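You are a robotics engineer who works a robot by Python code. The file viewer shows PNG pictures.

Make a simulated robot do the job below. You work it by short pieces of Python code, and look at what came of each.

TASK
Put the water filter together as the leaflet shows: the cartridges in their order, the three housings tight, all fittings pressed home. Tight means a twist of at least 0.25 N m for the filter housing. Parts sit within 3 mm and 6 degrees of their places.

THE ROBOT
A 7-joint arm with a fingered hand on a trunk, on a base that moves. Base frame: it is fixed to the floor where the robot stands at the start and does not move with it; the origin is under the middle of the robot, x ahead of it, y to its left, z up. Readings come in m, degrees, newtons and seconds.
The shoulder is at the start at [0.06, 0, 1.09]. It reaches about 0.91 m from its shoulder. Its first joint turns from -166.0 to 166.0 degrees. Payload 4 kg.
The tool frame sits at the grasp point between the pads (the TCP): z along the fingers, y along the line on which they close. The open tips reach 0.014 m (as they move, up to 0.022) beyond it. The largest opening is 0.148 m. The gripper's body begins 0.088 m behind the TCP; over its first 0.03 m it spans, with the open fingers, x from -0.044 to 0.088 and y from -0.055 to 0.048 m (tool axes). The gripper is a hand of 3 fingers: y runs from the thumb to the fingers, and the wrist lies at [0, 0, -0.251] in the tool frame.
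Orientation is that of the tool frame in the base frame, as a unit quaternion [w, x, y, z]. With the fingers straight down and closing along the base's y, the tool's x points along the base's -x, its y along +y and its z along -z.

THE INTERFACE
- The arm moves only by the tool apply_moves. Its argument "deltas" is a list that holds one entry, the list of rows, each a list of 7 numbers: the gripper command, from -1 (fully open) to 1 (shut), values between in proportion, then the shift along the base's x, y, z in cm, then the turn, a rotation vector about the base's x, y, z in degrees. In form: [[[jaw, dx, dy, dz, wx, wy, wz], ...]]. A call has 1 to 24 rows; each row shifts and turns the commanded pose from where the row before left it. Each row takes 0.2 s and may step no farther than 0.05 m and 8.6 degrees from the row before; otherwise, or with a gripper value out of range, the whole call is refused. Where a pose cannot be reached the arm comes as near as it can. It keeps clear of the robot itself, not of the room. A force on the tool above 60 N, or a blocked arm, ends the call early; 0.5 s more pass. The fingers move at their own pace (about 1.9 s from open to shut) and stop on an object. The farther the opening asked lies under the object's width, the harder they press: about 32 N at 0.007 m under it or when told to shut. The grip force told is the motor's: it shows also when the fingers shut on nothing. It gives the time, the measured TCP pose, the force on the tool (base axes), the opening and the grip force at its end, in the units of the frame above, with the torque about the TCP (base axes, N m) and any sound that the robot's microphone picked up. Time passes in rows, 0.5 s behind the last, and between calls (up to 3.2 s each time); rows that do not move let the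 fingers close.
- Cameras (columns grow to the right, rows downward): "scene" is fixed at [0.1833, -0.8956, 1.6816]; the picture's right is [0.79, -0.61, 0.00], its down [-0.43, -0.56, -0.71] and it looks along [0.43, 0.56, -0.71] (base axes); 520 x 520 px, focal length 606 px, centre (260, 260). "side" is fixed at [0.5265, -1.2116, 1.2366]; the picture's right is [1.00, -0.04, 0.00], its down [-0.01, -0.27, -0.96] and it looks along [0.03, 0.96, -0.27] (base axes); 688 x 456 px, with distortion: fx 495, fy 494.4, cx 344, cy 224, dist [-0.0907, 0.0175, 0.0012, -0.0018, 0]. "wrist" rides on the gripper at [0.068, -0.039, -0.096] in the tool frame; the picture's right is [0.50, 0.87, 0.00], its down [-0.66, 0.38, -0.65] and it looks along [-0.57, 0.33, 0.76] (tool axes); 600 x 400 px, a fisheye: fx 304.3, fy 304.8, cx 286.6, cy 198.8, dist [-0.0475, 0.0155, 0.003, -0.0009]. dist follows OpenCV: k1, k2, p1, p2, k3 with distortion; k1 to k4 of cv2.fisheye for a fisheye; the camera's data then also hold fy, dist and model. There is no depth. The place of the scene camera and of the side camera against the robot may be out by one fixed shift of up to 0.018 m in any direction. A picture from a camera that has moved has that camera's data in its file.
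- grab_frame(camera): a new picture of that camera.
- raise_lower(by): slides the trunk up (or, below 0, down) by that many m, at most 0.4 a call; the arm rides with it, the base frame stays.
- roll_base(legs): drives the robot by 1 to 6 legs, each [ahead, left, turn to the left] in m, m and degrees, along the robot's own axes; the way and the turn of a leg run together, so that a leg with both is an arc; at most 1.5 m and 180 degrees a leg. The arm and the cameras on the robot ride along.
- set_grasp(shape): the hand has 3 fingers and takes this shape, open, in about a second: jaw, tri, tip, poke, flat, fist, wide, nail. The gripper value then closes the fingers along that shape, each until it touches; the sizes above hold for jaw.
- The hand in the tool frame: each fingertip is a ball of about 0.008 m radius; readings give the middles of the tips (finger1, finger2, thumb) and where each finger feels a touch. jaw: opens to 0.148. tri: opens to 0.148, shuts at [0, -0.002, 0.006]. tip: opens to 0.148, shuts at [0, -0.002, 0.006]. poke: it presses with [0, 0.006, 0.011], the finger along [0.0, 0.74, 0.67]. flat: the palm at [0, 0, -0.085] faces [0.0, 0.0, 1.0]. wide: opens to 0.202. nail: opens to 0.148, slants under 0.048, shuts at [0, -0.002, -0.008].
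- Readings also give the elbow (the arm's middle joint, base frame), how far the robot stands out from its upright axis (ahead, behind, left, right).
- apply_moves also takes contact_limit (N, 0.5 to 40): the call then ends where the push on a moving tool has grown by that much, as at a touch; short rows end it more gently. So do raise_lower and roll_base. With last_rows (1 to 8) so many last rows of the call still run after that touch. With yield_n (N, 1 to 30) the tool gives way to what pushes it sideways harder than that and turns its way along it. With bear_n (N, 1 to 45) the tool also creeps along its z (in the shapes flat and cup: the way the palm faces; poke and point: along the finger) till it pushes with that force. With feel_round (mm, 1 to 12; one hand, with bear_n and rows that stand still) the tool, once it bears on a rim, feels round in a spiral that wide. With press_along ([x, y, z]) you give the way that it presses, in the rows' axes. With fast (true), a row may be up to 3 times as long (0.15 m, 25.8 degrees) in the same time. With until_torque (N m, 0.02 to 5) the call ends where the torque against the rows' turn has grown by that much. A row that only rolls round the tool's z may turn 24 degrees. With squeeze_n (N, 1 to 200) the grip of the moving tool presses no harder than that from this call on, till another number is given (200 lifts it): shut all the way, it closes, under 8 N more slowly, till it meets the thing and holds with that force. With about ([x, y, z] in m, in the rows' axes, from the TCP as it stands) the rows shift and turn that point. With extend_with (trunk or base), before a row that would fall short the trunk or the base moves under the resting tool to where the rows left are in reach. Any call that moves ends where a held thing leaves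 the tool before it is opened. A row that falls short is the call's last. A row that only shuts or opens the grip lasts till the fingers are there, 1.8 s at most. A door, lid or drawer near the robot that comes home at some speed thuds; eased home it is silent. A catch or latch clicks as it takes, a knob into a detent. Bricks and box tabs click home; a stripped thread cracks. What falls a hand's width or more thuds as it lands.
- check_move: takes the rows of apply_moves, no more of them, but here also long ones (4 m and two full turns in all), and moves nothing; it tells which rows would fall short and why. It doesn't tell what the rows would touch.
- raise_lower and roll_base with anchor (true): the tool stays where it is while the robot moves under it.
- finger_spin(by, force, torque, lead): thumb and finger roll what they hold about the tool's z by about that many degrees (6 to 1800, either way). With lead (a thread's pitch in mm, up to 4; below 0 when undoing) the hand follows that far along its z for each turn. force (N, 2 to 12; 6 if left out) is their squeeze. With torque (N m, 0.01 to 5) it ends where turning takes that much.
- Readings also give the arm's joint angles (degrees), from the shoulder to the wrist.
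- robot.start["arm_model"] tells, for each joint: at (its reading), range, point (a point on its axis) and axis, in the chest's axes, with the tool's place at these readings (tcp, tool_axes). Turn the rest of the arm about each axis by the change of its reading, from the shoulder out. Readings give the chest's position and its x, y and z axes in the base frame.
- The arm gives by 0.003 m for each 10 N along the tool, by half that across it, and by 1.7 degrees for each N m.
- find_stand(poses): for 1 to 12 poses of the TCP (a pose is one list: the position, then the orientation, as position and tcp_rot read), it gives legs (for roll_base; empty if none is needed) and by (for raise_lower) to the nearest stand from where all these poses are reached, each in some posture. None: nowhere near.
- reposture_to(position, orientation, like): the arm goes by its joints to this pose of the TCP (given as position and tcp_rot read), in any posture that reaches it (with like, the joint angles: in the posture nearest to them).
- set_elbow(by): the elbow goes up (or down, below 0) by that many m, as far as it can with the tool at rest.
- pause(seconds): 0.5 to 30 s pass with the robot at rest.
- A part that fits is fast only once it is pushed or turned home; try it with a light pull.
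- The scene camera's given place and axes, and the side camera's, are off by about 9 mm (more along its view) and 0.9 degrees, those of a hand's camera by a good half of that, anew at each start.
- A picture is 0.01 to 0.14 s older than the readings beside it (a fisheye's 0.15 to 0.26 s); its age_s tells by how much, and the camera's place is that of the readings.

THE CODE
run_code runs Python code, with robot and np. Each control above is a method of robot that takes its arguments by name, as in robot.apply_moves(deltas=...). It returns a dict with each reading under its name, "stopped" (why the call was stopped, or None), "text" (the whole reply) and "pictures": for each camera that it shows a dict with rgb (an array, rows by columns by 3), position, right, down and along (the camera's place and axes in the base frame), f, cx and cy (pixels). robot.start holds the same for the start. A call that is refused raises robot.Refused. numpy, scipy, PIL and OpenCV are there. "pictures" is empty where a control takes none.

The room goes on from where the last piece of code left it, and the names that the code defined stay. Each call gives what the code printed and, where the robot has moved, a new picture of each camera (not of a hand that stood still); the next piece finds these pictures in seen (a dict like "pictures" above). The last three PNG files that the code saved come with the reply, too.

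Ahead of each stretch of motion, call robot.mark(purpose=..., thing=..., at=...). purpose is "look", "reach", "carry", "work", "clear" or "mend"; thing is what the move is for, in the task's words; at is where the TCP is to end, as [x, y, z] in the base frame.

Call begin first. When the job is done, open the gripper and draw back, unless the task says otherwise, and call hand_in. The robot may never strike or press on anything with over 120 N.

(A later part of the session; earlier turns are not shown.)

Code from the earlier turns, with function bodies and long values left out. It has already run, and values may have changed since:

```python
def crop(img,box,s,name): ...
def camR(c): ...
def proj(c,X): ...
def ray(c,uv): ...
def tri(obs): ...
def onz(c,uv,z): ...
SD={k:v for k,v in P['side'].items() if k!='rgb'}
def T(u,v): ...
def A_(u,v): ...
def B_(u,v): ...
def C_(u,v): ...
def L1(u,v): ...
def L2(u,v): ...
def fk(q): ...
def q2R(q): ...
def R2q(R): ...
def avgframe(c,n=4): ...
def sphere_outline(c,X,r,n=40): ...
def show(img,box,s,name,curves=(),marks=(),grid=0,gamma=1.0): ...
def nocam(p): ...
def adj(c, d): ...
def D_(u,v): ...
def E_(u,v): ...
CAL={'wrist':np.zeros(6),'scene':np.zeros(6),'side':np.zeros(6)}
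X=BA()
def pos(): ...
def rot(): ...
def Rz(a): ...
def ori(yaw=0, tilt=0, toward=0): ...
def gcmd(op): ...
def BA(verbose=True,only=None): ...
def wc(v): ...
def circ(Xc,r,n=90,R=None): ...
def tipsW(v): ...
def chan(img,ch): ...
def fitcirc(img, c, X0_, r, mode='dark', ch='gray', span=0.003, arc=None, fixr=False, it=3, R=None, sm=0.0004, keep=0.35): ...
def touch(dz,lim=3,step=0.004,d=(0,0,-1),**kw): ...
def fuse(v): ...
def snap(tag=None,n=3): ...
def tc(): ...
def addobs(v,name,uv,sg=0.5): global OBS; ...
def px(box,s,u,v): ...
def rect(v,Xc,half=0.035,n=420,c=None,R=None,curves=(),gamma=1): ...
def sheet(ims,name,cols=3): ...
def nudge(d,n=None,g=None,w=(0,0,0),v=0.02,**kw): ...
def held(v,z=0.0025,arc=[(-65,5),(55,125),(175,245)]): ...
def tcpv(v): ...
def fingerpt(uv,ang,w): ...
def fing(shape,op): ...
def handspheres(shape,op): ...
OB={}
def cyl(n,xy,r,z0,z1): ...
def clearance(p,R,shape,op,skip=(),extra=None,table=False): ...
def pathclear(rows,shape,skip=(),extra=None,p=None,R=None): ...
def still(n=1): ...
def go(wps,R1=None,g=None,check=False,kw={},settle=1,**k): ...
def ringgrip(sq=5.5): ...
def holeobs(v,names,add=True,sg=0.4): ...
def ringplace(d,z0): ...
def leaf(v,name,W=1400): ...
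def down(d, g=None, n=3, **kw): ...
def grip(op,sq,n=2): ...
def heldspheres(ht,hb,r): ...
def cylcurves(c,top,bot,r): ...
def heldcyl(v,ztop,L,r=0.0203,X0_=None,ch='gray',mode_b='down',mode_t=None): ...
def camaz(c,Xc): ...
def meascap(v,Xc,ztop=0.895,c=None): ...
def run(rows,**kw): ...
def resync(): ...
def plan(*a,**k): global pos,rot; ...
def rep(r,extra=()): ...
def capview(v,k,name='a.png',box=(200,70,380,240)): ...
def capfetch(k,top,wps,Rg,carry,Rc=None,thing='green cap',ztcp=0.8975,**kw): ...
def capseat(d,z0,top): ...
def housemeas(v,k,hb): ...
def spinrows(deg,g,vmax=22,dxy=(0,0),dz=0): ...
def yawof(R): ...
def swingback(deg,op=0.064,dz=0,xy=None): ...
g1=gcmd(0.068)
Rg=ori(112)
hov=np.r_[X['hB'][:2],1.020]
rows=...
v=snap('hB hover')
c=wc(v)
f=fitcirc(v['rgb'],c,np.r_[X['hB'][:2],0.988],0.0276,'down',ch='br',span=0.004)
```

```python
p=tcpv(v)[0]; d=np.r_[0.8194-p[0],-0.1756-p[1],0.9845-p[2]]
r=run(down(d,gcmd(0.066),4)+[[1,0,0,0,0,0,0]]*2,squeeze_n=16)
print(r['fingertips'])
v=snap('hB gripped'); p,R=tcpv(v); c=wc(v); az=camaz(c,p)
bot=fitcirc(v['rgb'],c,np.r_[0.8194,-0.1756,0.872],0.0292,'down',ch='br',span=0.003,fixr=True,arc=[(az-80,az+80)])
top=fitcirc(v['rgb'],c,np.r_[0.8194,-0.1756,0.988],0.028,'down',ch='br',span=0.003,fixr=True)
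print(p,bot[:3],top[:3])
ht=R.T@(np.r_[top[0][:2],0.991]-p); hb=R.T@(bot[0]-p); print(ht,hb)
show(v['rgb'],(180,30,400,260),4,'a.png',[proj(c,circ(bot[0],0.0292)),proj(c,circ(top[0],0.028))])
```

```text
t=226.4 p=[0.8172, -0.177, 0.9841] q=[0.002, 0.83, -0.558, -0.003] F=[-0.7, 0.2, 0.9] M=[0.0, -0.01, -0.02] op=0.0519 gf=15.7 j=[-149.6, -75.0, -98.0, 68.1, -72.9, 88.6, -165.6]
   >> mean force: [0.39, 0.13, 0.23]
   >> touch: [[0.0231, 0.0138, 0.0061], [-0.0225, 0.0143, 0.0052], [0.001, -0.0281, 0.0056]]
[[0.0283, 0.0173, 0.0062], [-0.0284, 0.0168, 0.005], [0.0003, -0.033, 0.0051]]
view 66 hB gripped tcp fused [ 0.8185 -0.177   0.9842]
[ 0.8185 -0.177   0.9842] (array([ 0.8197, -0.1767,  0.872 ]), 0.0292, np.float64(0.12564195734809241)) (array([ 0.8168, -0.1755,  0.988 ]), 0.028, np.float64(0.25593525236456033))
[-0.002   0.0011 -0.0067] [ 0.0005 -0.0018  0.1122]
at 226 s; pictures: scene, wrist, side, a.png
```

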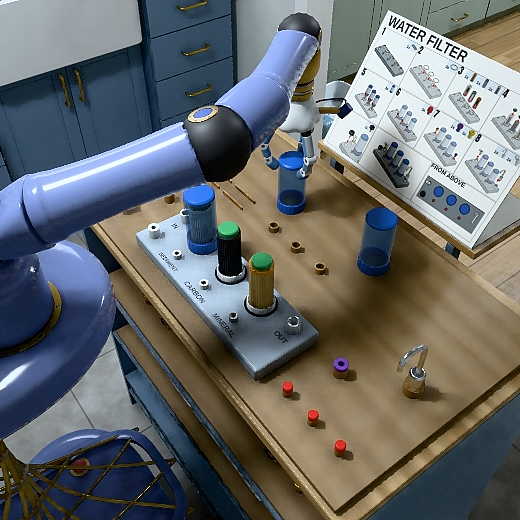

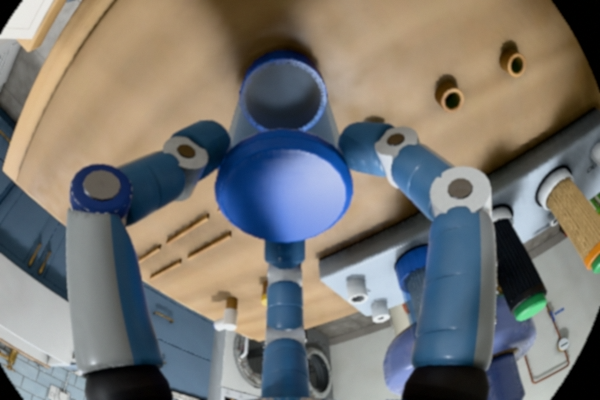

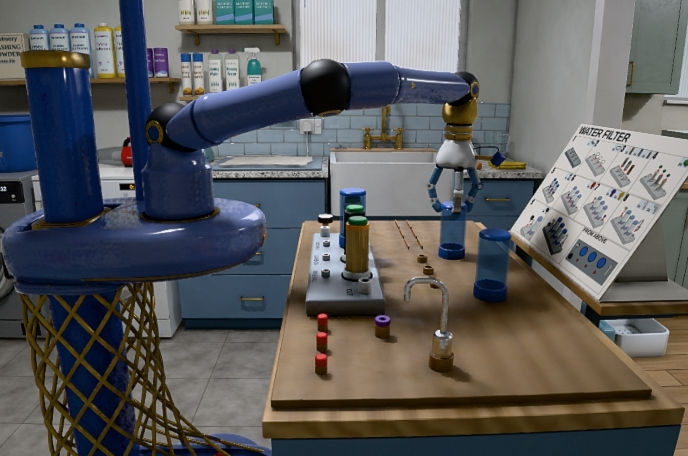

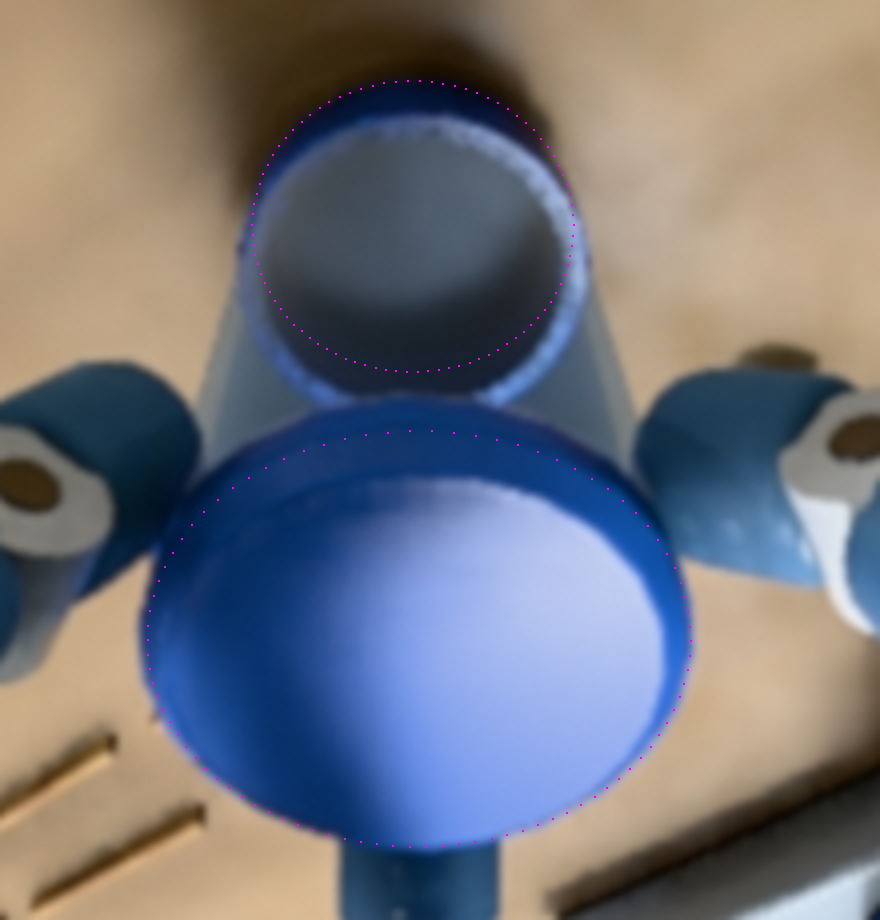

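```python
ht=np.array([0,0,-0.0067]); hb=np.array([0.0004,-0.0012,0.1122])
OB.pop('hB',None)
robot.mark(purpose='carry',thing='second filter housing',at=[*X['post2'][:2],1.028])
Rg=ori(117); tgt=np.r_[X['post2'][:2],1.022]-Rg@hb
p=pos()
rows=plan([p+[-0.002,0,0.03],[0.77,-0.205,1.10],[0.68,-0.26,1.15],tgt+[0.02,-0.002,0.016],tgt],Rg,1,rspan=(0.4,0.9))
print(len(rows),pathclear(rows,'tip',extra=heldspheres(ht,hb,0.0293)) if False else '')
def pc_held(rows,r=0.0293,skip=()):
    rr=[[gcmd(0.051)]+list(a[1:]) for a in rows]
    return pathclear(rr,'tip',skip=skip,extra=heldspheres(ht,hb,r))
print(pc_held(rows)); print(robot.check_move(deltas=[rows])['text'])
r=run(rows+still(1))
v=snap('hB over seat2'); print(r["joints allow a turn about the tool's z of"])
```

```text
11 
(0.0109, 'black', 'held', 10)
every row is in reach
fingertips at the last pose, as now bent (base frame): [[0.591, -0.311, 1.128], [0.566, -0.261, 1.129], [0.623, -0.263, 1.13]]
t=229.0 p=[0.5925, -0.2787, 1.1352] q=[-0.001, 0.853, -0.521, 0.003] F=[0.7, 1.0, -0.8] M=[0.01, 0.01, 0.01] op=0.052 gf=15.6 j=[-103.7, -60.3, -68.4, 111.9, -54.7, 96.2, -163.6]
   >> touch: [[0.024, 0.0131, 0.0061], [-0.0235, 0.0143, 0.0048], [0.0007, -0.0287, 0.0052]]
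view 67 hB over seat2 tcp fused [ 0.5924 -0.2783  1.1355]
[360.0, -20.0]
at 229 s; pictures: scene, wrist, side
```

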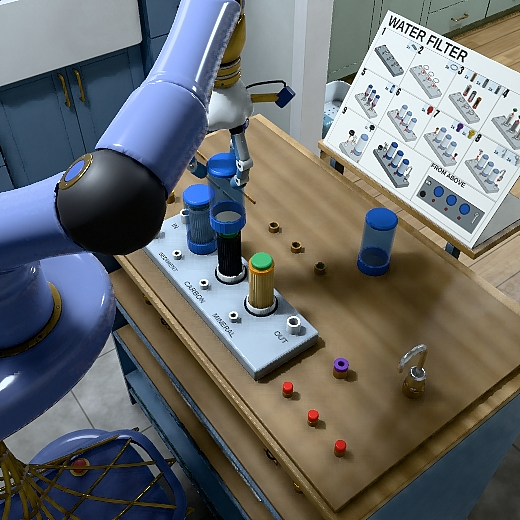

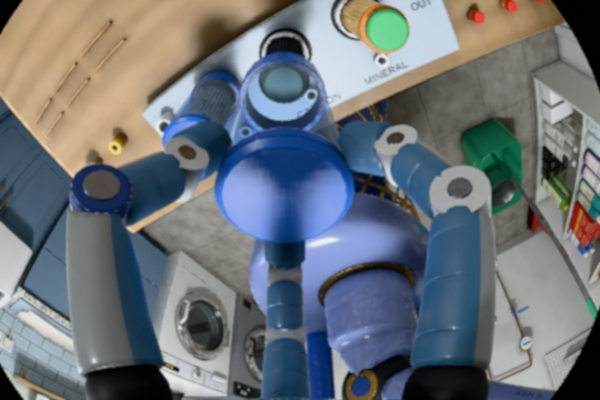

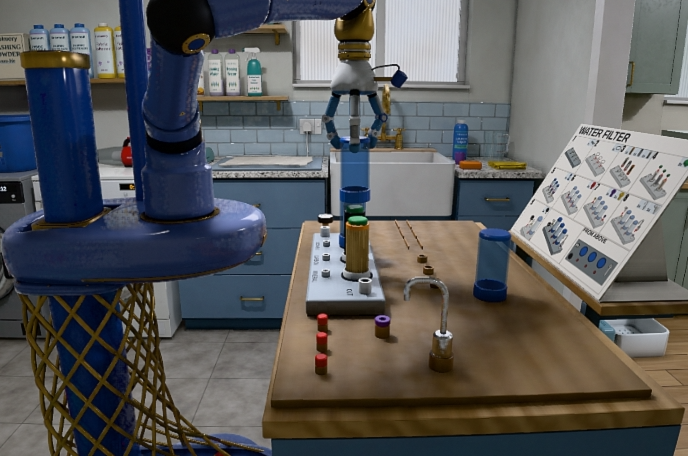

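```python
c=wc(v); p,R=tcpv(v); az=camaz(c,p); B=p+R@hb
bot=fitcirc(v['rgb'],c,B,0.0292,'down',ch='br',span=0.003,fixr=True,arc=[(az-80,az+80)])
print(p,B,bot[:3],X['post2'])
cap=fitcirc(v['rgb'],c,np.r_[X['post2'][:2],1.009],0.0165,'up',span=0.003,arc=[(az+100,az+260)]); print(cap[:3])
a_=show(v['rgb'],(210,10,370,170),5,None,[proj(c,circ(bot[0],0.0292)),proj(c,circ([*X['post2'][:2],1.009],0.0165)),proj(c,circ([*X['post2'][:2],0.904],0.028))],gamma=0.8)
sd_=avgframe('side',3); cd=adj(SD,CAL['side']); uv=proj(cd,B)[0].astype(int)
b_=show(sd_['rgb'],(uv[0]-30,uv[1]-70,uv[0]+30,uv[1]+20),9,None,cylcurves(cd,p+R@ht,bot[0],0.0292))
sheet([a_,b_],'a.png',2)
```

```text
[ 0.5924 -0.2783  1.1355] [ 0.5942 -0.2782  1.0233] (array([ 0.5937, -0.2777,  1.0233]), 0.0292, np.float64(0.1965272222097074)) [ 0.5943 -0.2781  0.9281]
(array([ 0.5954, -0.2791,  1.009 ]), np.float64(0.019451334295127864), np.float64(0.09640918406390517))
at 229 s; pictures: a.png
```

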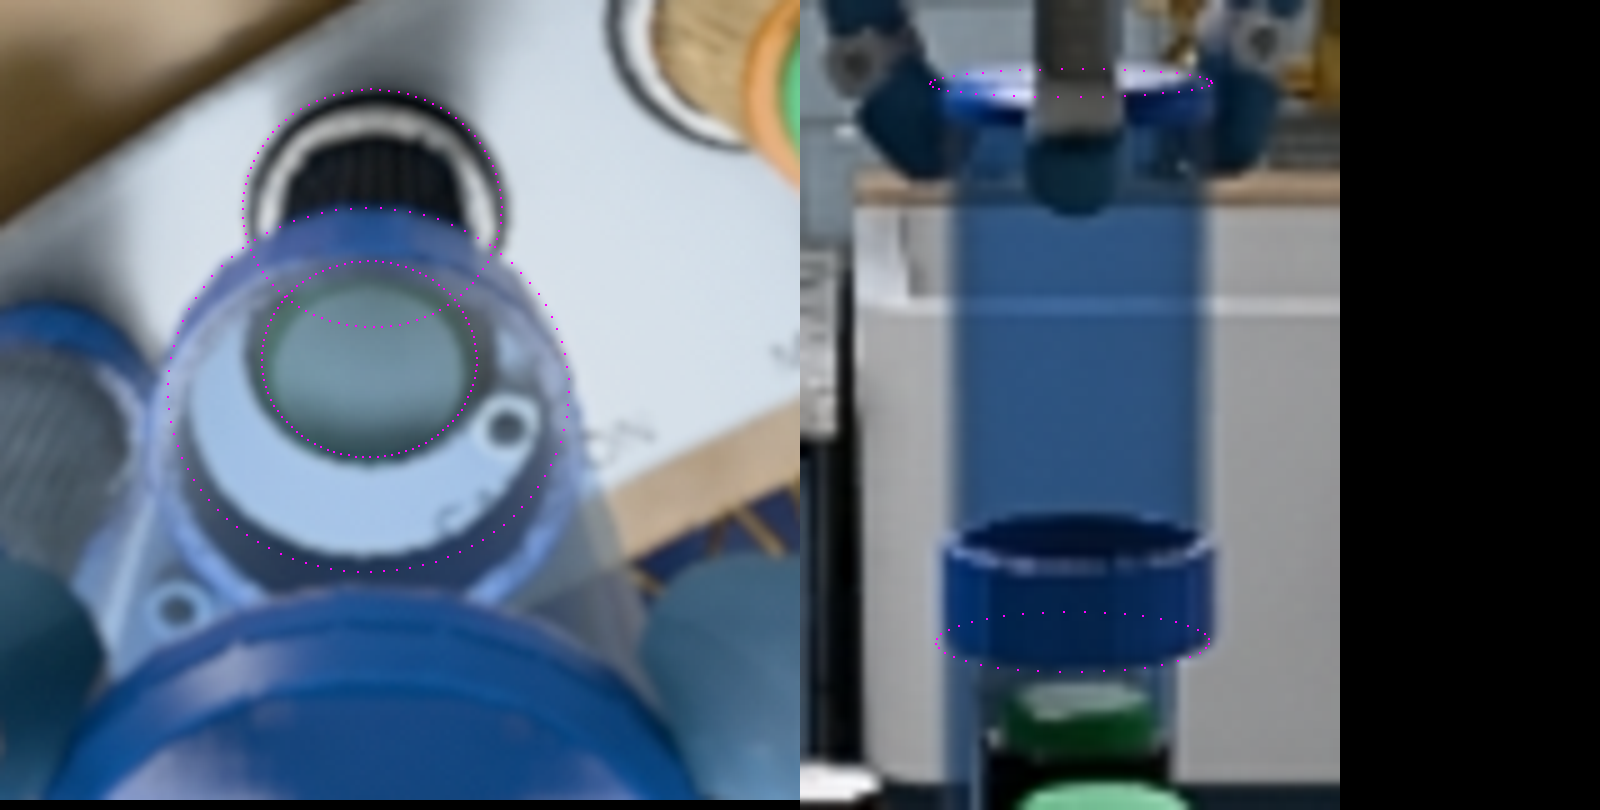

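```python
rows=down(np.array([0.0018,0,-0.098]),None,5)
rows[0][5]=0.45; rows[1][5]=0.25
rows=[[1,rows[0][1],rows[0][2],-0.6,0,0.45,0],[1,rows[1][1],rows[1][2],-1.2,0,0.25,0]]+[[1,0,0,z,0,0,0] for z in(-1.6,-1.8,-1.8,-1.5,-0.9,-0.4)]
r=run(rows+still(1))
v=snap('hB near'); c=wc(v); p,R=tcpv(v); az=camaz(c,p); B=p+R@hb
bot=fitcirc(v['rgb'],c,B,0.0292,'down',ch='br',span=0.003,fixr=True,arc=[(az-80,az+80)])
print(p,B,bot[:3],X['post2'])
holeobs(v,['v3','portOUT'])
a_=show(v['rgb'],(210,10,370,170),5,'a.png',[proj(c,circ(bot[0],0.0292)),proj(c,circ([*X['post2'][:2],0.904],0.028))],gamma=0.8)
```

```text
t=231.0 p=[0.5947, -0.2786, 1.0358] q=[0.001, 0.853, -0.522, -0.004] F=[-0.3, 0.0, -0.8] M=[-0.01, 0.03, 0.0] op=0.052 gf=15.9 j=[-105.1, -67.0, -79.1, 120.5, -64.4, 87.5, -159.9]
   >> touch: [[0.0241, 0.013, 0.0061], [-0.023, 0.0138, 0.0049], [0.0006, -0.0291, 0.0052]]
view 68 hB near tcp fused [ 0.5945 -0.2781  1.0362]
[ 0.5945 -0.2781  1.0362] [ 0.5948 -0.2777  0.924 ] (array([ 0.5944, -0.2767,  0.924 ]), 0.0292, np.float64(0.20823842611166976)) [ 0.5943 -0.2781  0.9281]
v3 d(mm) [-0.4 -0.4  0. ] r 4.06 e 0.01
at 231 s; pictures: scene, wrist, side, a.png
```

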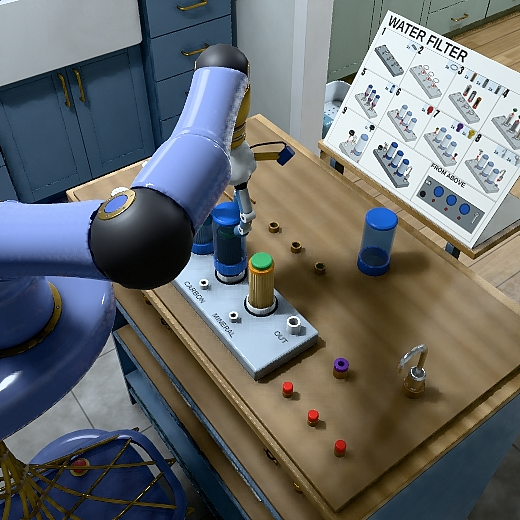

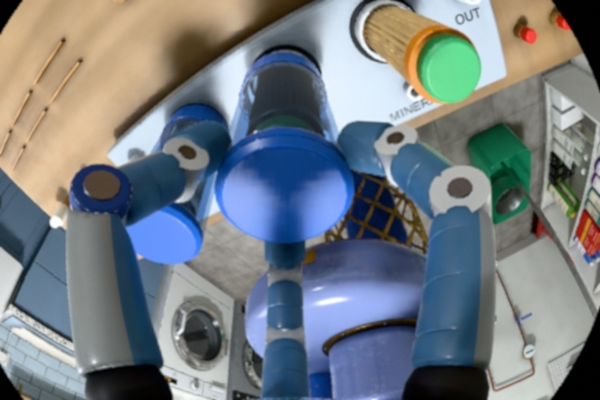

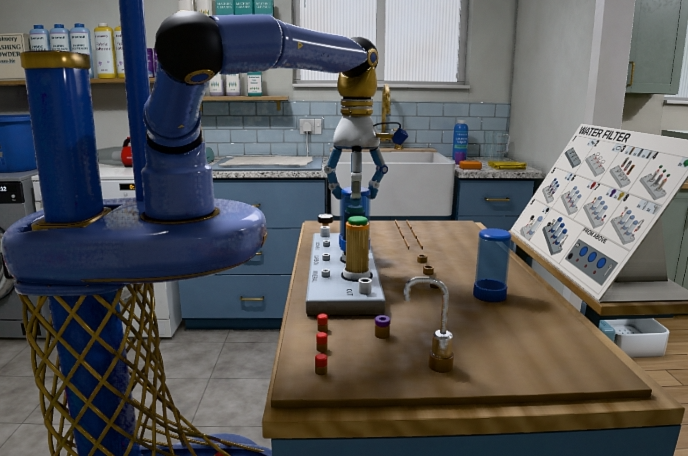

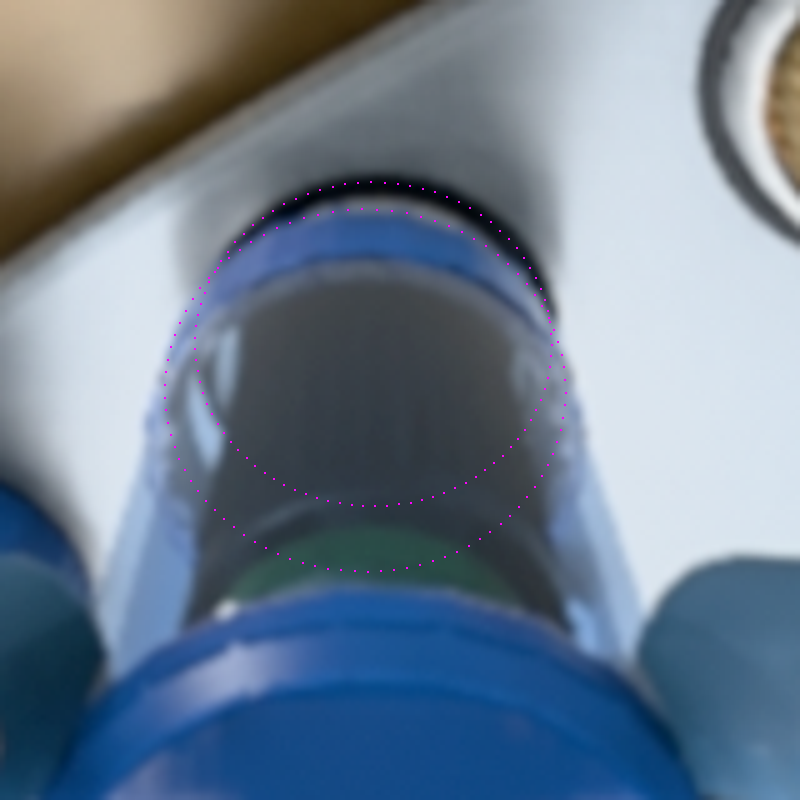

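```python
r=run([[1,-0.02,-0.12,-0.3,0,0,0]]+[[1,0,0,-0.4,0,0,0]]*4,contact_limit=4)
z0=pos()[2]
if r['stopped'] and abs(z0-1.0268)<0.002:
    robot.mark(purpose='work',thing='second filter housing',at=[*X['post2'][:2],1.015])
    y0=yawof(rot())
    rows=[[1,0,0,0,0,0,0]]+[[1,0,0,0,0,0,-10]]+[[1,0,0,0,0,0,-17]]*21+[[1,0,0,0,0,0,-8]]
    print(robot.check_move(deltas=[rows])['text'])
    r=run(rows,bear_n=4,until_torque=0.25)
    print(r["joints allow a turn about the tool's z of"], (y0-yawof(rot()))%360, pos()[2]-z0)
```

```text
t=232.5 p=[0.595, -0.2787, 1.0259] q=[0.003, 0.854, -0.521, -0.003] F=[-2.8, 2.3, 0.5] M=[-0.06, -0.03, -0.01] op=0.052 gf=16.2 j=[-105.1, -67.5, -80.5, 121.3, -65.6, 86.3, -159.7]
   >> touch: [[0.0225, 0.013, 0.0055], [-0.0242, 0.0141, 0.0048], [0.0019, -0.0285, 0.0051]]
   >> stopped in row 5: the force on the tool changed by as much as was asked; the commanded pose now lies on the row's line, as far along as the tool got
every row is in reach
fingertips at the last pose, as now bent (base frame): [[0.585, -0.31, 1.019], [0.573, -0.256, 1.021], [0.628, -0.273, 1.02]]
t=237.8 p=[0.5943, -0.2794, 1.0219] q=[-0.001, 0.777, -0.629, -0.004] F=[-0.6, 4.0, 2.8] M=[0.01, 0.01, 0.03] op=0.0517 gf=15.9 j=[-133.8, -15.2, -141.2, 121.6, -12.5, 47.4, 168.1]
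   >> touch: [[0.0238, 0.0126, 0.0044], [-0.0241, 0.0135, 0.006], [0.0014, -0.0281, 0.004]]
[0.0, -360.0] 15.210012700203947 -0.0040000000000000036
at 238 s; pictures: scene, wrist, side
```

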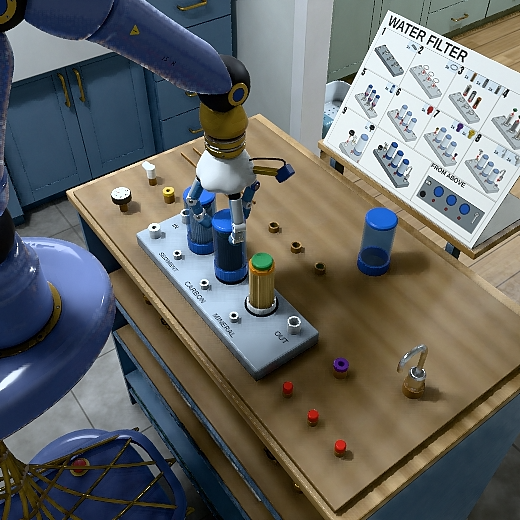

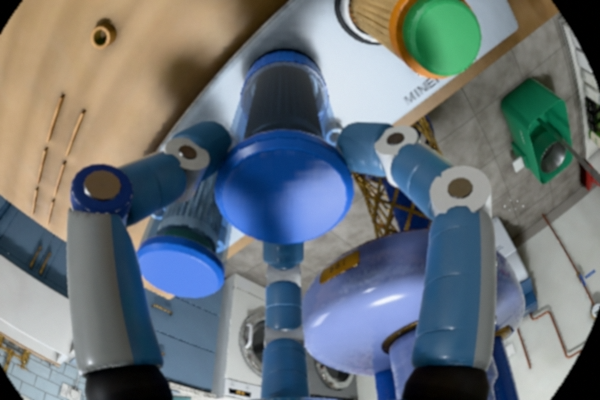

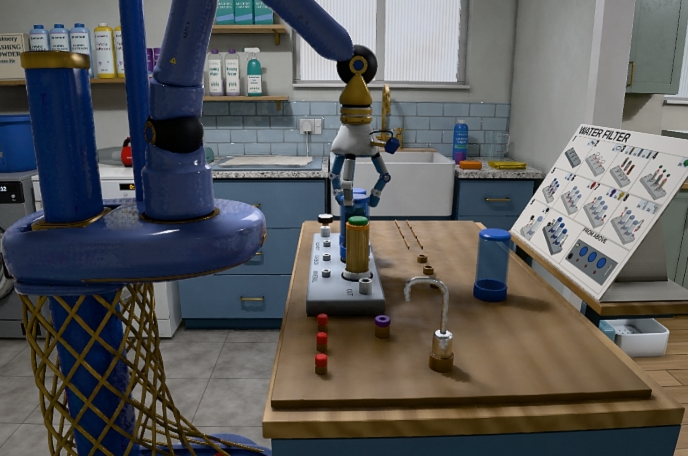

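```python
def stroke(deg,step=17,tq=0.25,n=3):
    N=int(np.ceil((deg-18)/step)); rows=[[1,0,0,0,0,0,-10]]+[[1,0,0,0,0,0,-(deg-18)/N]]*N+[[1,0,0,0,0,0,-8]]
    y0=yawof(rot()); z0=pos()[2]
    r=run(rows,bear_n=n,until_torque=tq)
    print(r["joints allow a turn about the tool's z of"],'turned (mod 360)',(y0-yawof(rot()))%360,'dz',pos()[2]-z0); return r
r=swingback(377,op=0.063,xy=(0.5943,-0.2782),dz=0.0012)
r=run([[1,0,0,0,0,0,0]],squeeze_n=15)
r=stroke(375)
```

```text
t=243.0 p=[0.5946, -0.2794, 1.022] q=[0.001, 0.862, -0.507, -0.003] F=[0.4, -0.4, 0.8] M=[0.05, 0.0, -0.01] op=0.0632 gf=0.1 j=[-105.4, -68.9, -80.3, 121.6, -66.7, 87.0, -161.0]
t=244.4 p=[0.5947, -0.2794, 1.0216] q=[0.002, 0.862, -0.507, -0.002] F=[1.0, -1.3, 0.8] M=[0.0, -0.01, -0.02] op=0.0519 gf=15.3 j=[-105.4, -68.9, -80.4, 121.6, -66.8, 87.0, -160.9]
   >> mean force: [0.2, -0.18, -0.16]
   >> touch: [[0.0245, 0.014, 0.0055], [-0.0229, 0.0138, 0.0048], [-0.0009, -0.0284, 0.0051]]
t=249.4 p=[0.5954, -0.2792, 1.0181] q=[0.0, 0.787, -0.617, -0.005] F=[-0.3, -0.2, 2.6] M=[0.05, -0.02, 0.03] op=0.0527 gf=14.6 j=[-134.1, -16.0, -141.4, 121.7, -13.2, 46.9, 167.1]
   >> touch: [[0.0224, 0.0136, 0.0047], [-0.0243, 0.0133, 0.005], [-0.0006, -0.0283, 0.0048]]
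[0.0, -360.0] turned (mod 360) 15.268058858708855 dz -0.0035000000000000586
at 249 s; pictures: scene, wrist, side
```

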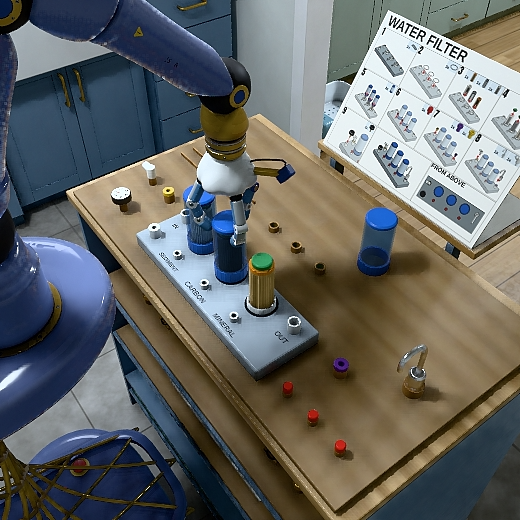

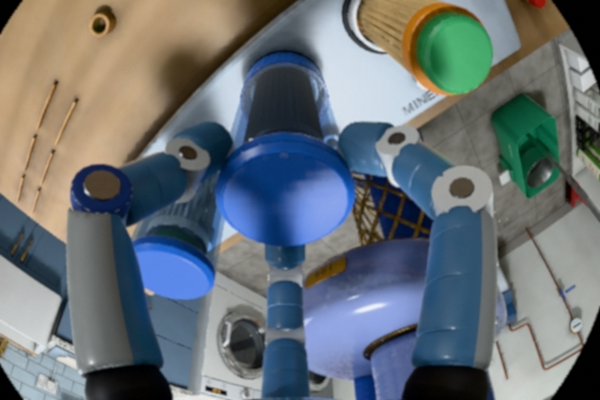

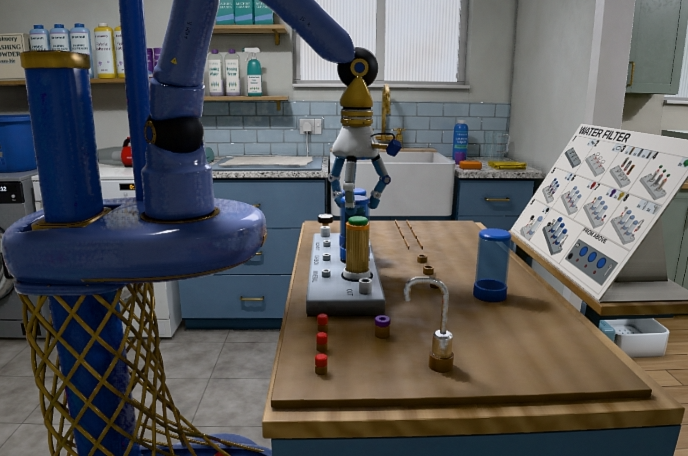

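```python
r=swingback(381,op=0.062,dz=0.0012)
r=run([[1,0,0,0,0,0,0]],squeeze_n=15)
y0=yawof(rot()); z0=pos()[2]
rows=[[1,0,0,0,0,0,-10]]+[[1,0,0,0,0,0,-19]]*15+[[1,0,0,0,0,0,-a] for a in(15,12,10,10,10,10,8,7)]
r=run(rows,bear_n=3,until_torque=0.2)
print(r["joints allow a turn about the tool's z of"],'turned (mod 360)',(y0-yawof(rot()))%360,'dz',pos()[2]-z0)
```

```text
t=254.3 p=[0.5953, -0.2791, 1.0181] q=[0.003, 0.888, -0.459, -0.005] F=[0.2, -0.1, -0.4] M=[0.05, 0.0, -0.01] op=0.0629 gf=0.0 j=[-105.8, -70.1, -80.5, 121.8, -67.8, 87.6, -166.6]
t=255.6 p=[0.5954, -0.2792, 1.0179] q=[0.001, 0.887, -0.461, -0.004] F=[0.5, 0.0, 0.4] M=[0.06, -0.04, 0.01] op=0.0528 gf=15.2 j=[-105.7, -70.1, -80.5, 121.8, -67.9, 87.5, -166.3]
   >> mean force: [-0.09, 0.1, -0.04]
   >> touch: [[0.0246, 0.0135, 0.0051], [-0.0245, 0.014, 0.0052], [-0.001, -0.0277, 0.0049]]
t=260.6 p=[0.5962, -0.2796, 1.0151] q=[0.0, 0.919, -0.395, -0.005] F=[0.6, -1.7, 0.6] M=[-0.01, 0.03, 0.09] op=0.0528 gf=14.7 j=[-130.4, -17.6, -136.7, 121.8, -16.4, 46.9, 140.3]
   >> touch: [[0.023, 0.0143, 0.0048], [-0.0241, 0.0138, 0.005], [-0.0005, -0.0269, 0.0052]]
   >> stopped in row 23: the torque grew by the amount asked; the commanded pose is now the measured one
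[30.0, -360.0] turned (mod 360) 351.59313557663893 dz -0.0028000000000001357
at 261 s; pictures: scene, wrist, side
```

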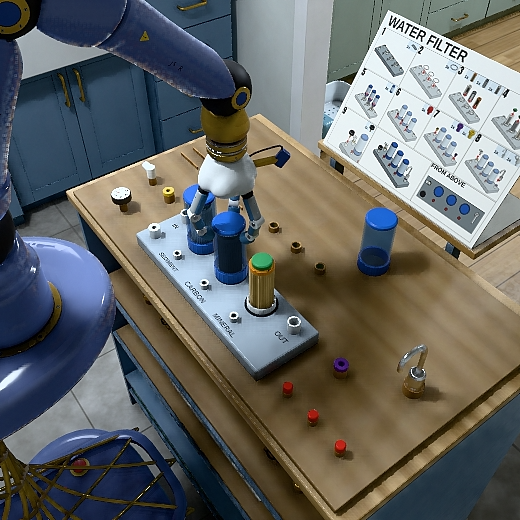

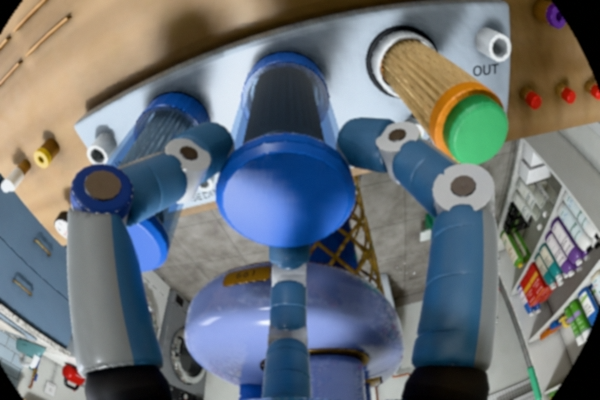

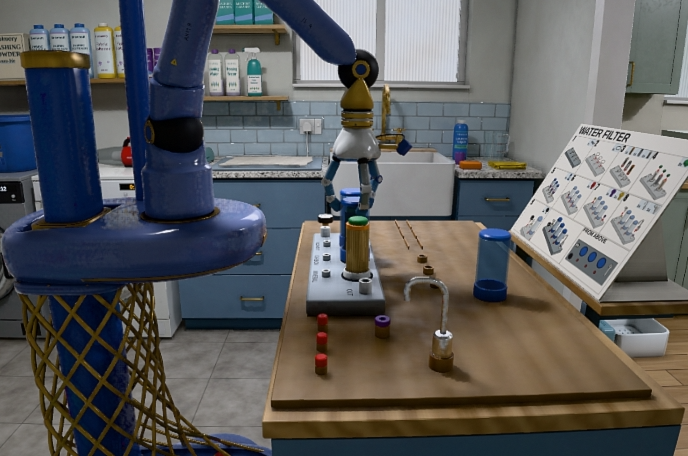

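```python
y0=yawof(rot())
r=run([[1,0,0,0,0,0,-2]]*10,until_torque=0.36)
print((y0-yawof(rot())+180)%360-180, r['fingertips'])
```

```text
t=262.1 p=[0.5953, -0.2797, 1.0143] q=[0.001, 0.899, -0.438, -0.004] F=[-0.9, -1.4, 1.1] M=[0.03, 0.0, 0.4] op=0.0525 gf=14.2 j=[-127.1, -18.5, -132.7, 121.9, -18.4, 47.4, 147.6]
   >> touch: [[0.0254, 0.0117, 0.0041], [-0.0228, 0.0146, 0.0053], [0.0001, -0.0282, 0.0044]]
   >> stopped in row 4: the torque grew by the amount asked; the commanded pose is now the measured one
5.433831179442393 [[0.0297, 0.0156, 0.0053], [-0.027, 0.0179, 0.0055], [-0.0011, -0.0332, 0.0047]]
at 262 s; pictures: scene, wrist, side
```

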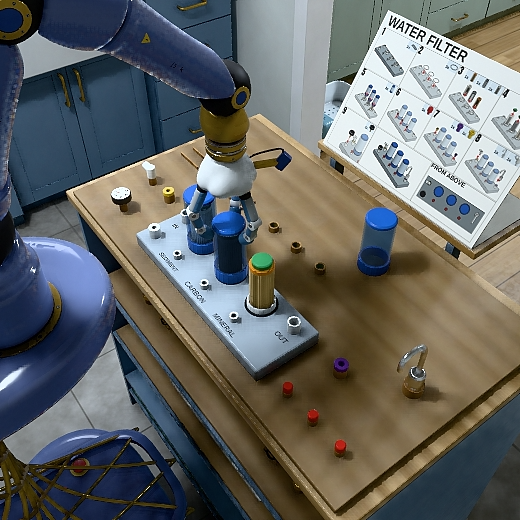

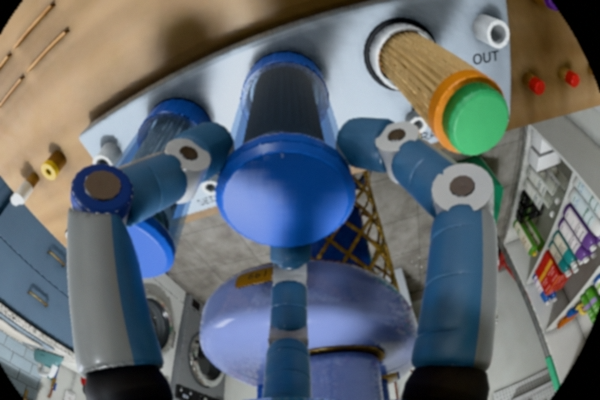

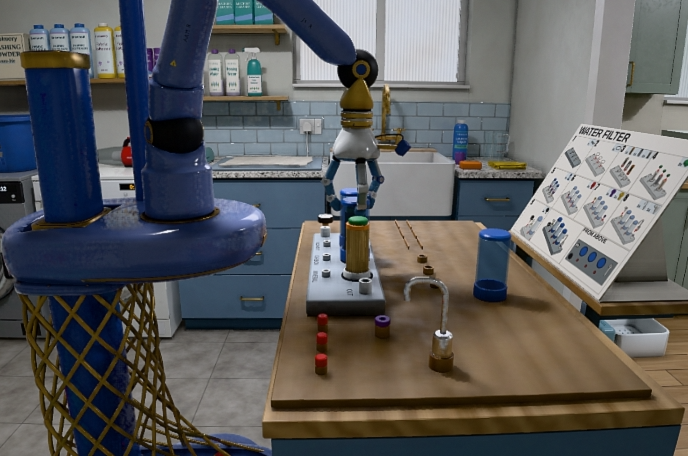

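```python
cyl('H2',X['post2'],0.028,0.902,1.0225); cyl('H2r',X['post2'],0.0295,0.902,0.923)
for k in('black','collar2','post2'): OB.pop(k,None)
robot.mark(purpose='clear',thing='second filter housing',at=[0.595,-0.279,1.06])
g1=gcmd(0.062)
r=run([[g1,0,0,0,0,0,0]])
resync()
robot.mark(purpose='reach',thing='third filter housing',at=[*X['hC'][:2],0.985])
Rg=ori(-67)
hov=np.r_[X['hC'][:2],1.018]
p=pos()
rows=plan([[p[0],p[1],1.066],[0.65,-0.305,1.08],[0.79,-0.375,1.065],hov+[0,0,0.02],hov],Rg,gcmd(0.076),rspan=(0.0,0.95),gspan=(0.25,0.7))
print(len(rows),sum(a[6] for a in rows),pathclear(rows,'tip'),pathclear(rows,'tip',skip=('H2',)))
print(robot.check_move(deltas=[rows[:24]])['text']); print(np.round(rows[:6],1))
```

```text
t=263.4 p=[0.5954, -0.2797, 1.014] q=[0.001, 0.897, -0.443, -0.004] F=[0.3, 0.5, 0.8] M=[0.0, -0.03, -0.01] op=0.0621 gf=0.0 j=[-127.2, -18.5, -132.8, 121.9, -18.3, 47.4, 148.3]
   >> mean force: [-0.36, 0.01, 0.74]
25 165.56532041897046 (0.0005, 'H2', 'f22', 0) (0.0167, 'hC', 'f12', 24)
every row is in reach
fingertips at the last pose, as now bent (base frame): [[0.837, -0.36, 1.017], [0.864, -0.42, 1.018], [0.797, -0.412, 1.018]]
[[ 0.2  0.   0.   0.4  0.  -0.   2. ]
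 [ 0.2  0.   0.   0.8  0.  -0.   4. ]
 [ 0.2  0.  -0.   1.1  0.  -0.   5.9]
 [ 0.2  0.3 -0.1  1.5  0.  -0.   7.9]
 [ 0.2  0.8 -0.4  1.2  0.  -0.   7.9]
 [ 0.2  1.2 -0.5  0.7  0.  -0.   7.9]]
at 263 s; pictures: scene, wrist, side
```

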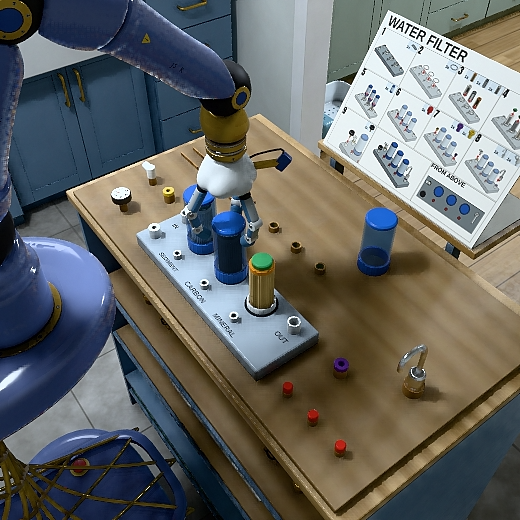

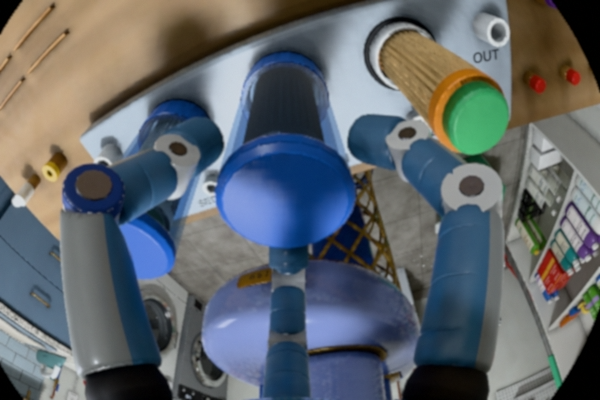

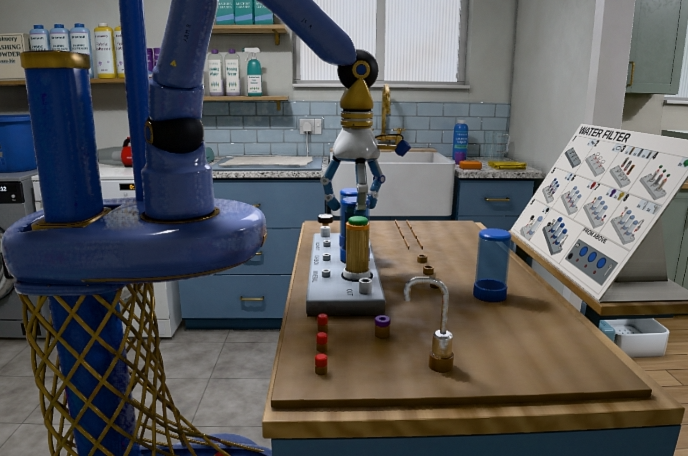

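```python
Rg=ori(-78)
rows=plan([[p[0],p[1],1.066],[0.65,-0.305,1.08],[0.79,-0.375,1.065],hov+[0,0,0.02],hov],Rg,gcmd(0.076),rspan=(0.0,0.98),gspan=(0.25,0.7))
print(len(rows))
r=run(rows+[[rows[-1][0],0,0,0,0,0,0]])
v=snap('hC hover'); c=wc(v)
f=fitcirc(v['rgb'],c,np.r_[X['hC'][:2],0.988],0.0276,'down',ch='br',span=0.004); print(f[:3],X['hC'],tcpv(v)[0])
az=camaz(c,tcpv(v)[0])
bot=fitcirc(v['rgb'],c,np.r_[X['hC'][:2],0.872],0.0292,'down',ch='br',span=0.003,fixr=True,arc=[(az-80,az+80)]); print(bot[:3])
show(v['rgb'],(180,30,400,240),4,'a.png',[proj(c,circ(f[0],f[1])),proj(c,circ(bot[0],0.0292))])
```

```text
23
t=268.5 p=[0.8325, -0.3982, 1.019] q=[0.001, 0.628, 0.779, -0.002] F=[-0.4, 0.4, 0.2] M=[0.0, -0.01, -0.03] op=0.0755 gf=0.0 j=[-141.6, -68.2, -115.8, 46.1, -56.9, 88.2, -10.0]
view 69 hC hover tcp fused [ 0.8329 -0.3982  1.0192]
(array([ 0.8337, -0.4003,  0.988 ]), np.float64(0.028358115752703958), np.float64(0.24763345740846932)) [ 0.8327 -0.3983  0.9904] [ 0.8329 -0.3982  1.0192]
(array([ 0.8338, -0.4004,  0.872 ]), 0.0292, np.float64(0.17235158370071046))
at 269 s; pictures: scene, wrist, side, a.png
```

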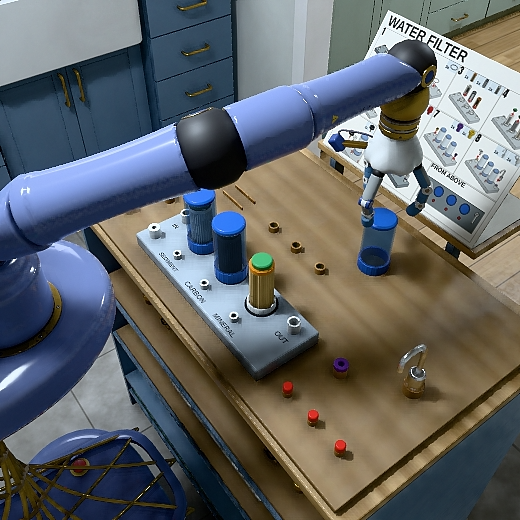

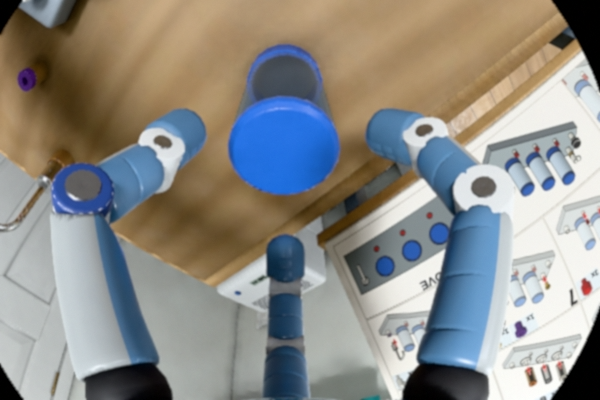

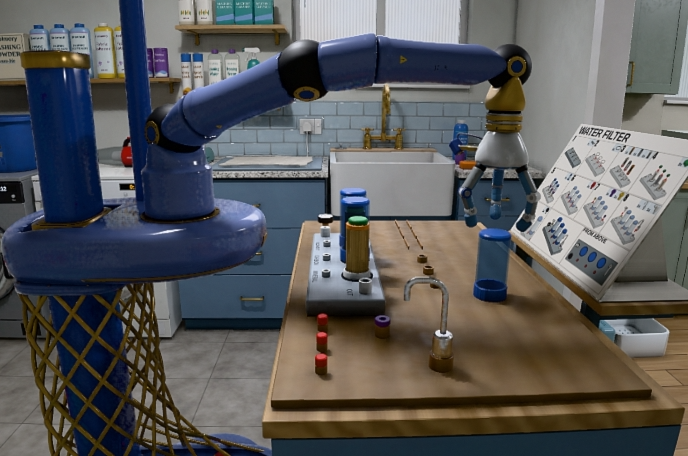

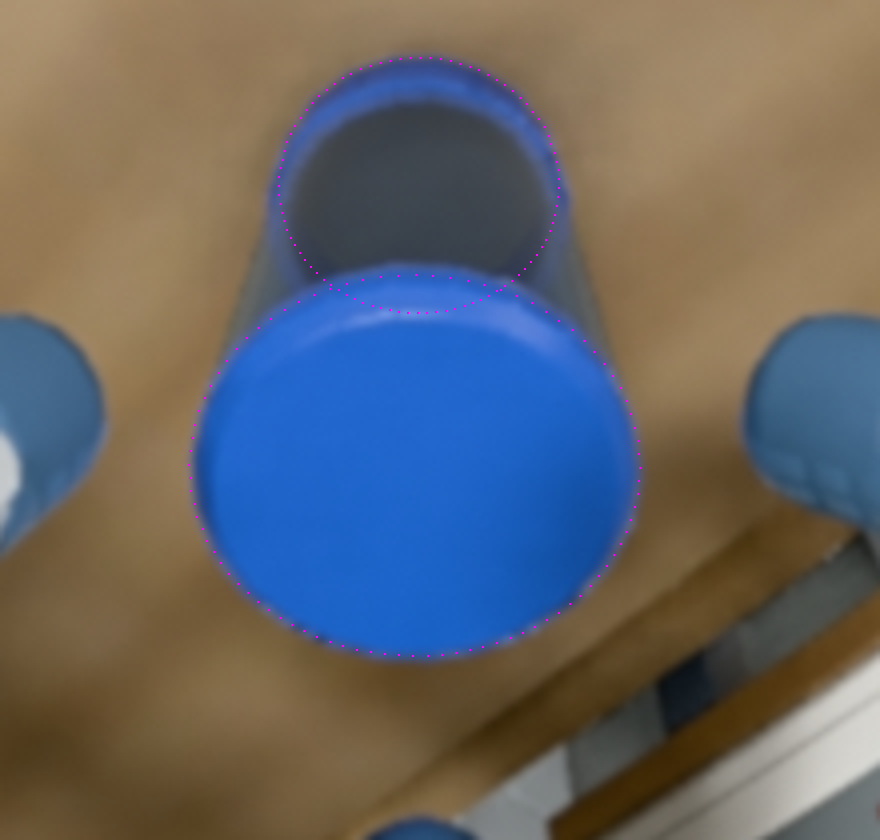

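```python
p=tcpv(v)[0]; d=np.r_[0.8339-p[0],-0.4000-p[1],0.9845-p[2]]
r=run(down(d,gcmd(0.066),4)+[[1,0,0,0,0,0,0]]*2,squeeze_n=16)
print(r['fingertips'])
v=snap('hC gripped'); p,R=tcpv(v); c=wc(v); az=camaz(c,p)
bot=fitcirc(v['rgb'],c,np.r_[0.8337,-0.4003,0.872],0.0292,'down',ch='br',span=0.003,fixr=True,arc=[(az-80,az+80)])
print(p,bot[:3]); hb=R.T@(bot[0]-p); ht=np.array([0,0,hb[2]-0.119]); print(ht,hb)
OB.pop('hC',None)
Rg=ori(102); tgt=np.r_[X['post3'][:2],1.022]-Rg@hb
rows=plan([p+[-0.004,0.001,0.03],[0.77,-0.39,1.09],[0.68,-0.376,1.15],tgt+[0.02,-0.001,0.016],tgt],Rg,1,rspan=(0.03,1.0),w=8.5)
print(len(rows),sum(a[6] for a in rows),pc_held(rows)); print(robot.check_move(deltas=[rows[:24]])['text'])
```

```text
t=270.9 p=[0.8339, -0.4, 0.9821] q=[0.002, 0.629, 0.778, -0.002] F=[0.1, -0.5, 0.3] M=[0.0, -0.02, -0.01] op=0.0505 gf=16.1 j=[-140.7, -70.5, -116.5, 48.8, -58.1, 84.5, -8.8]
   >> mean force: [-0.13, -0.33, 0.2]
   >> touch: [[0.0231, 0.0152, 0.0058], [-0.0238, 0.0141, 0.0064], [-0.001, -0.0268, 0.0048]]
[[0.0282, 0.0159, 0.0054], [-0.0277, 0.0156, 0.0066], [-0.0001, -0.0323, 0.0051]]
view 70 hC gripped tcp fused [ 0.8338 -0.4     0.9831]
[ 0.8338 -0.4     0.9831] (array([ 0.8346, -0.4007,  0.872 ]), 0.0292, np.float64(0.10272220027783899))
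[ 0.      0.     -0.0079] [-0.0003  0.0008  0.1111]
25 179.89183381903467 (0.0102, 'orange', 'held', 24)
every row is in reach
fingertips at the last pose, as now bent (base frame): [[0.585, -0.398, 1.131], [0.576, -0.343, 1.131], [0.628, -0.362, 1.132]]
at 271 s; pictures: scene, wrist, side
```

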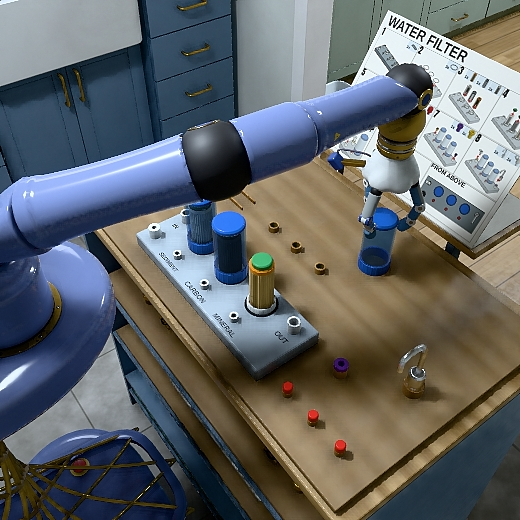

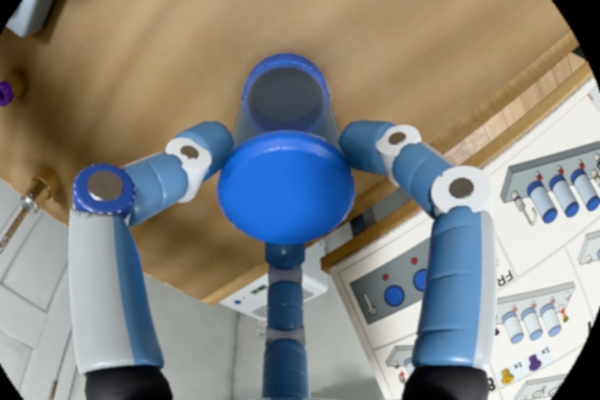

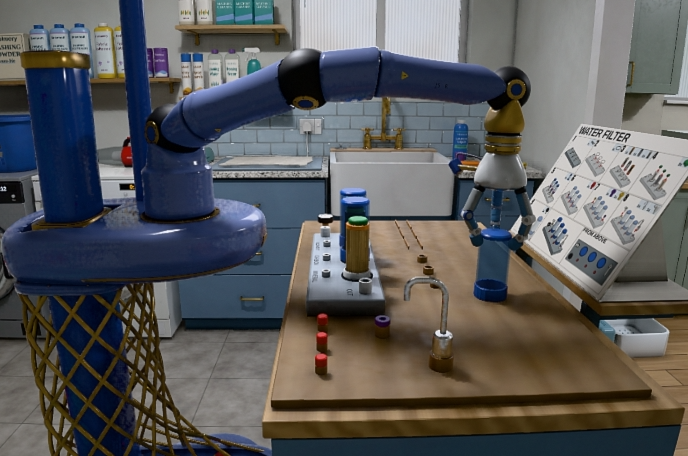

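```python
robot.mark(purpose='carry',thing='third filter housing',at=[*X['post3'][:2],1.026])
Rg=ori(86); tgt=np.r_[X['post3'][:2],1.022]-Rg@hb
rows=plan([p+[-0.004,0.001,0.03],[0.77,-0.39,1.09],[0.68,-0.376,1.15],tgt+[0.02,-0.001,0.016],tgt],Rg,1,rspan=(0.03,1.0),w=8.5)
print(len(rows))
r=run(rows+still(1)); print(r["joints allow a turn about the tool's z of"])
v=snap('hC over seat3'); c=wc(v); p,R=tcpv(v); az=camaz(c,p); B=p+R@hb
bot=fitcirc(v['rgb'],c,B,0.0292,'down',ch='br',span=0.003,fixr=True,arc=[(az-80,az+80)])
print(p,B,bot[:3],X['post3'])
a_=show(v['rgb'],(210,10,370,170),5,None,[proj(c,circ(bot[0],0.0292)),proj(c,circ([*X['post3'][:2],1.009],0.0165)),proj(c,circ([*X['post3'][:2],0.904],0.028))],gamma=0.8)
sd_=avgframe('side',3); cd=adj(SD,CAL['side']); uv=proj(cd,B)[0].astype(int)
b_=show(sd_['rgb'],(uv[0]-30,uv[1]-72,uv[0]+30,uv[1]+18),9,None,cylcurves(cd,p+R@ht,bot[0],0.0292))
sheet([a_,b_],'a.png',2)
```

```text
23
t=275.9 p=[0.5928, -0.3678, 1.1342] q=[-0.002, -0.682, 0.731, 0.001] F=[-0.1, -1.2, -0.3] M=[0.03, 0.0, 0.0] op=0.0505 gf=16.5 j=[-96.1, -62.7, -70.7, 106.1, -58.1, 99.3, -146.6]
   >> touch: [[0.0228, 0.0136, 0.0065], [-0.0245, 0.0132, 0.0062], [-0.0015, -0.0272, 0.0047]]
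[360.0, -30.0]
view 71 hC over seat3 tcp fused [ 0.5928 -0.367   1.1339]
[ 0.5928 -0.367   1.1339] [ 0.5916 -0.3669  1.0228] (array([ 0.5915, -0.3665,  1.0228]), 0.0292, np.float64(0.1493134475565542)) [ 0.5928 -0.368   0.9281]
at 276 s; pictures: scene, wrist, side, a.png
```

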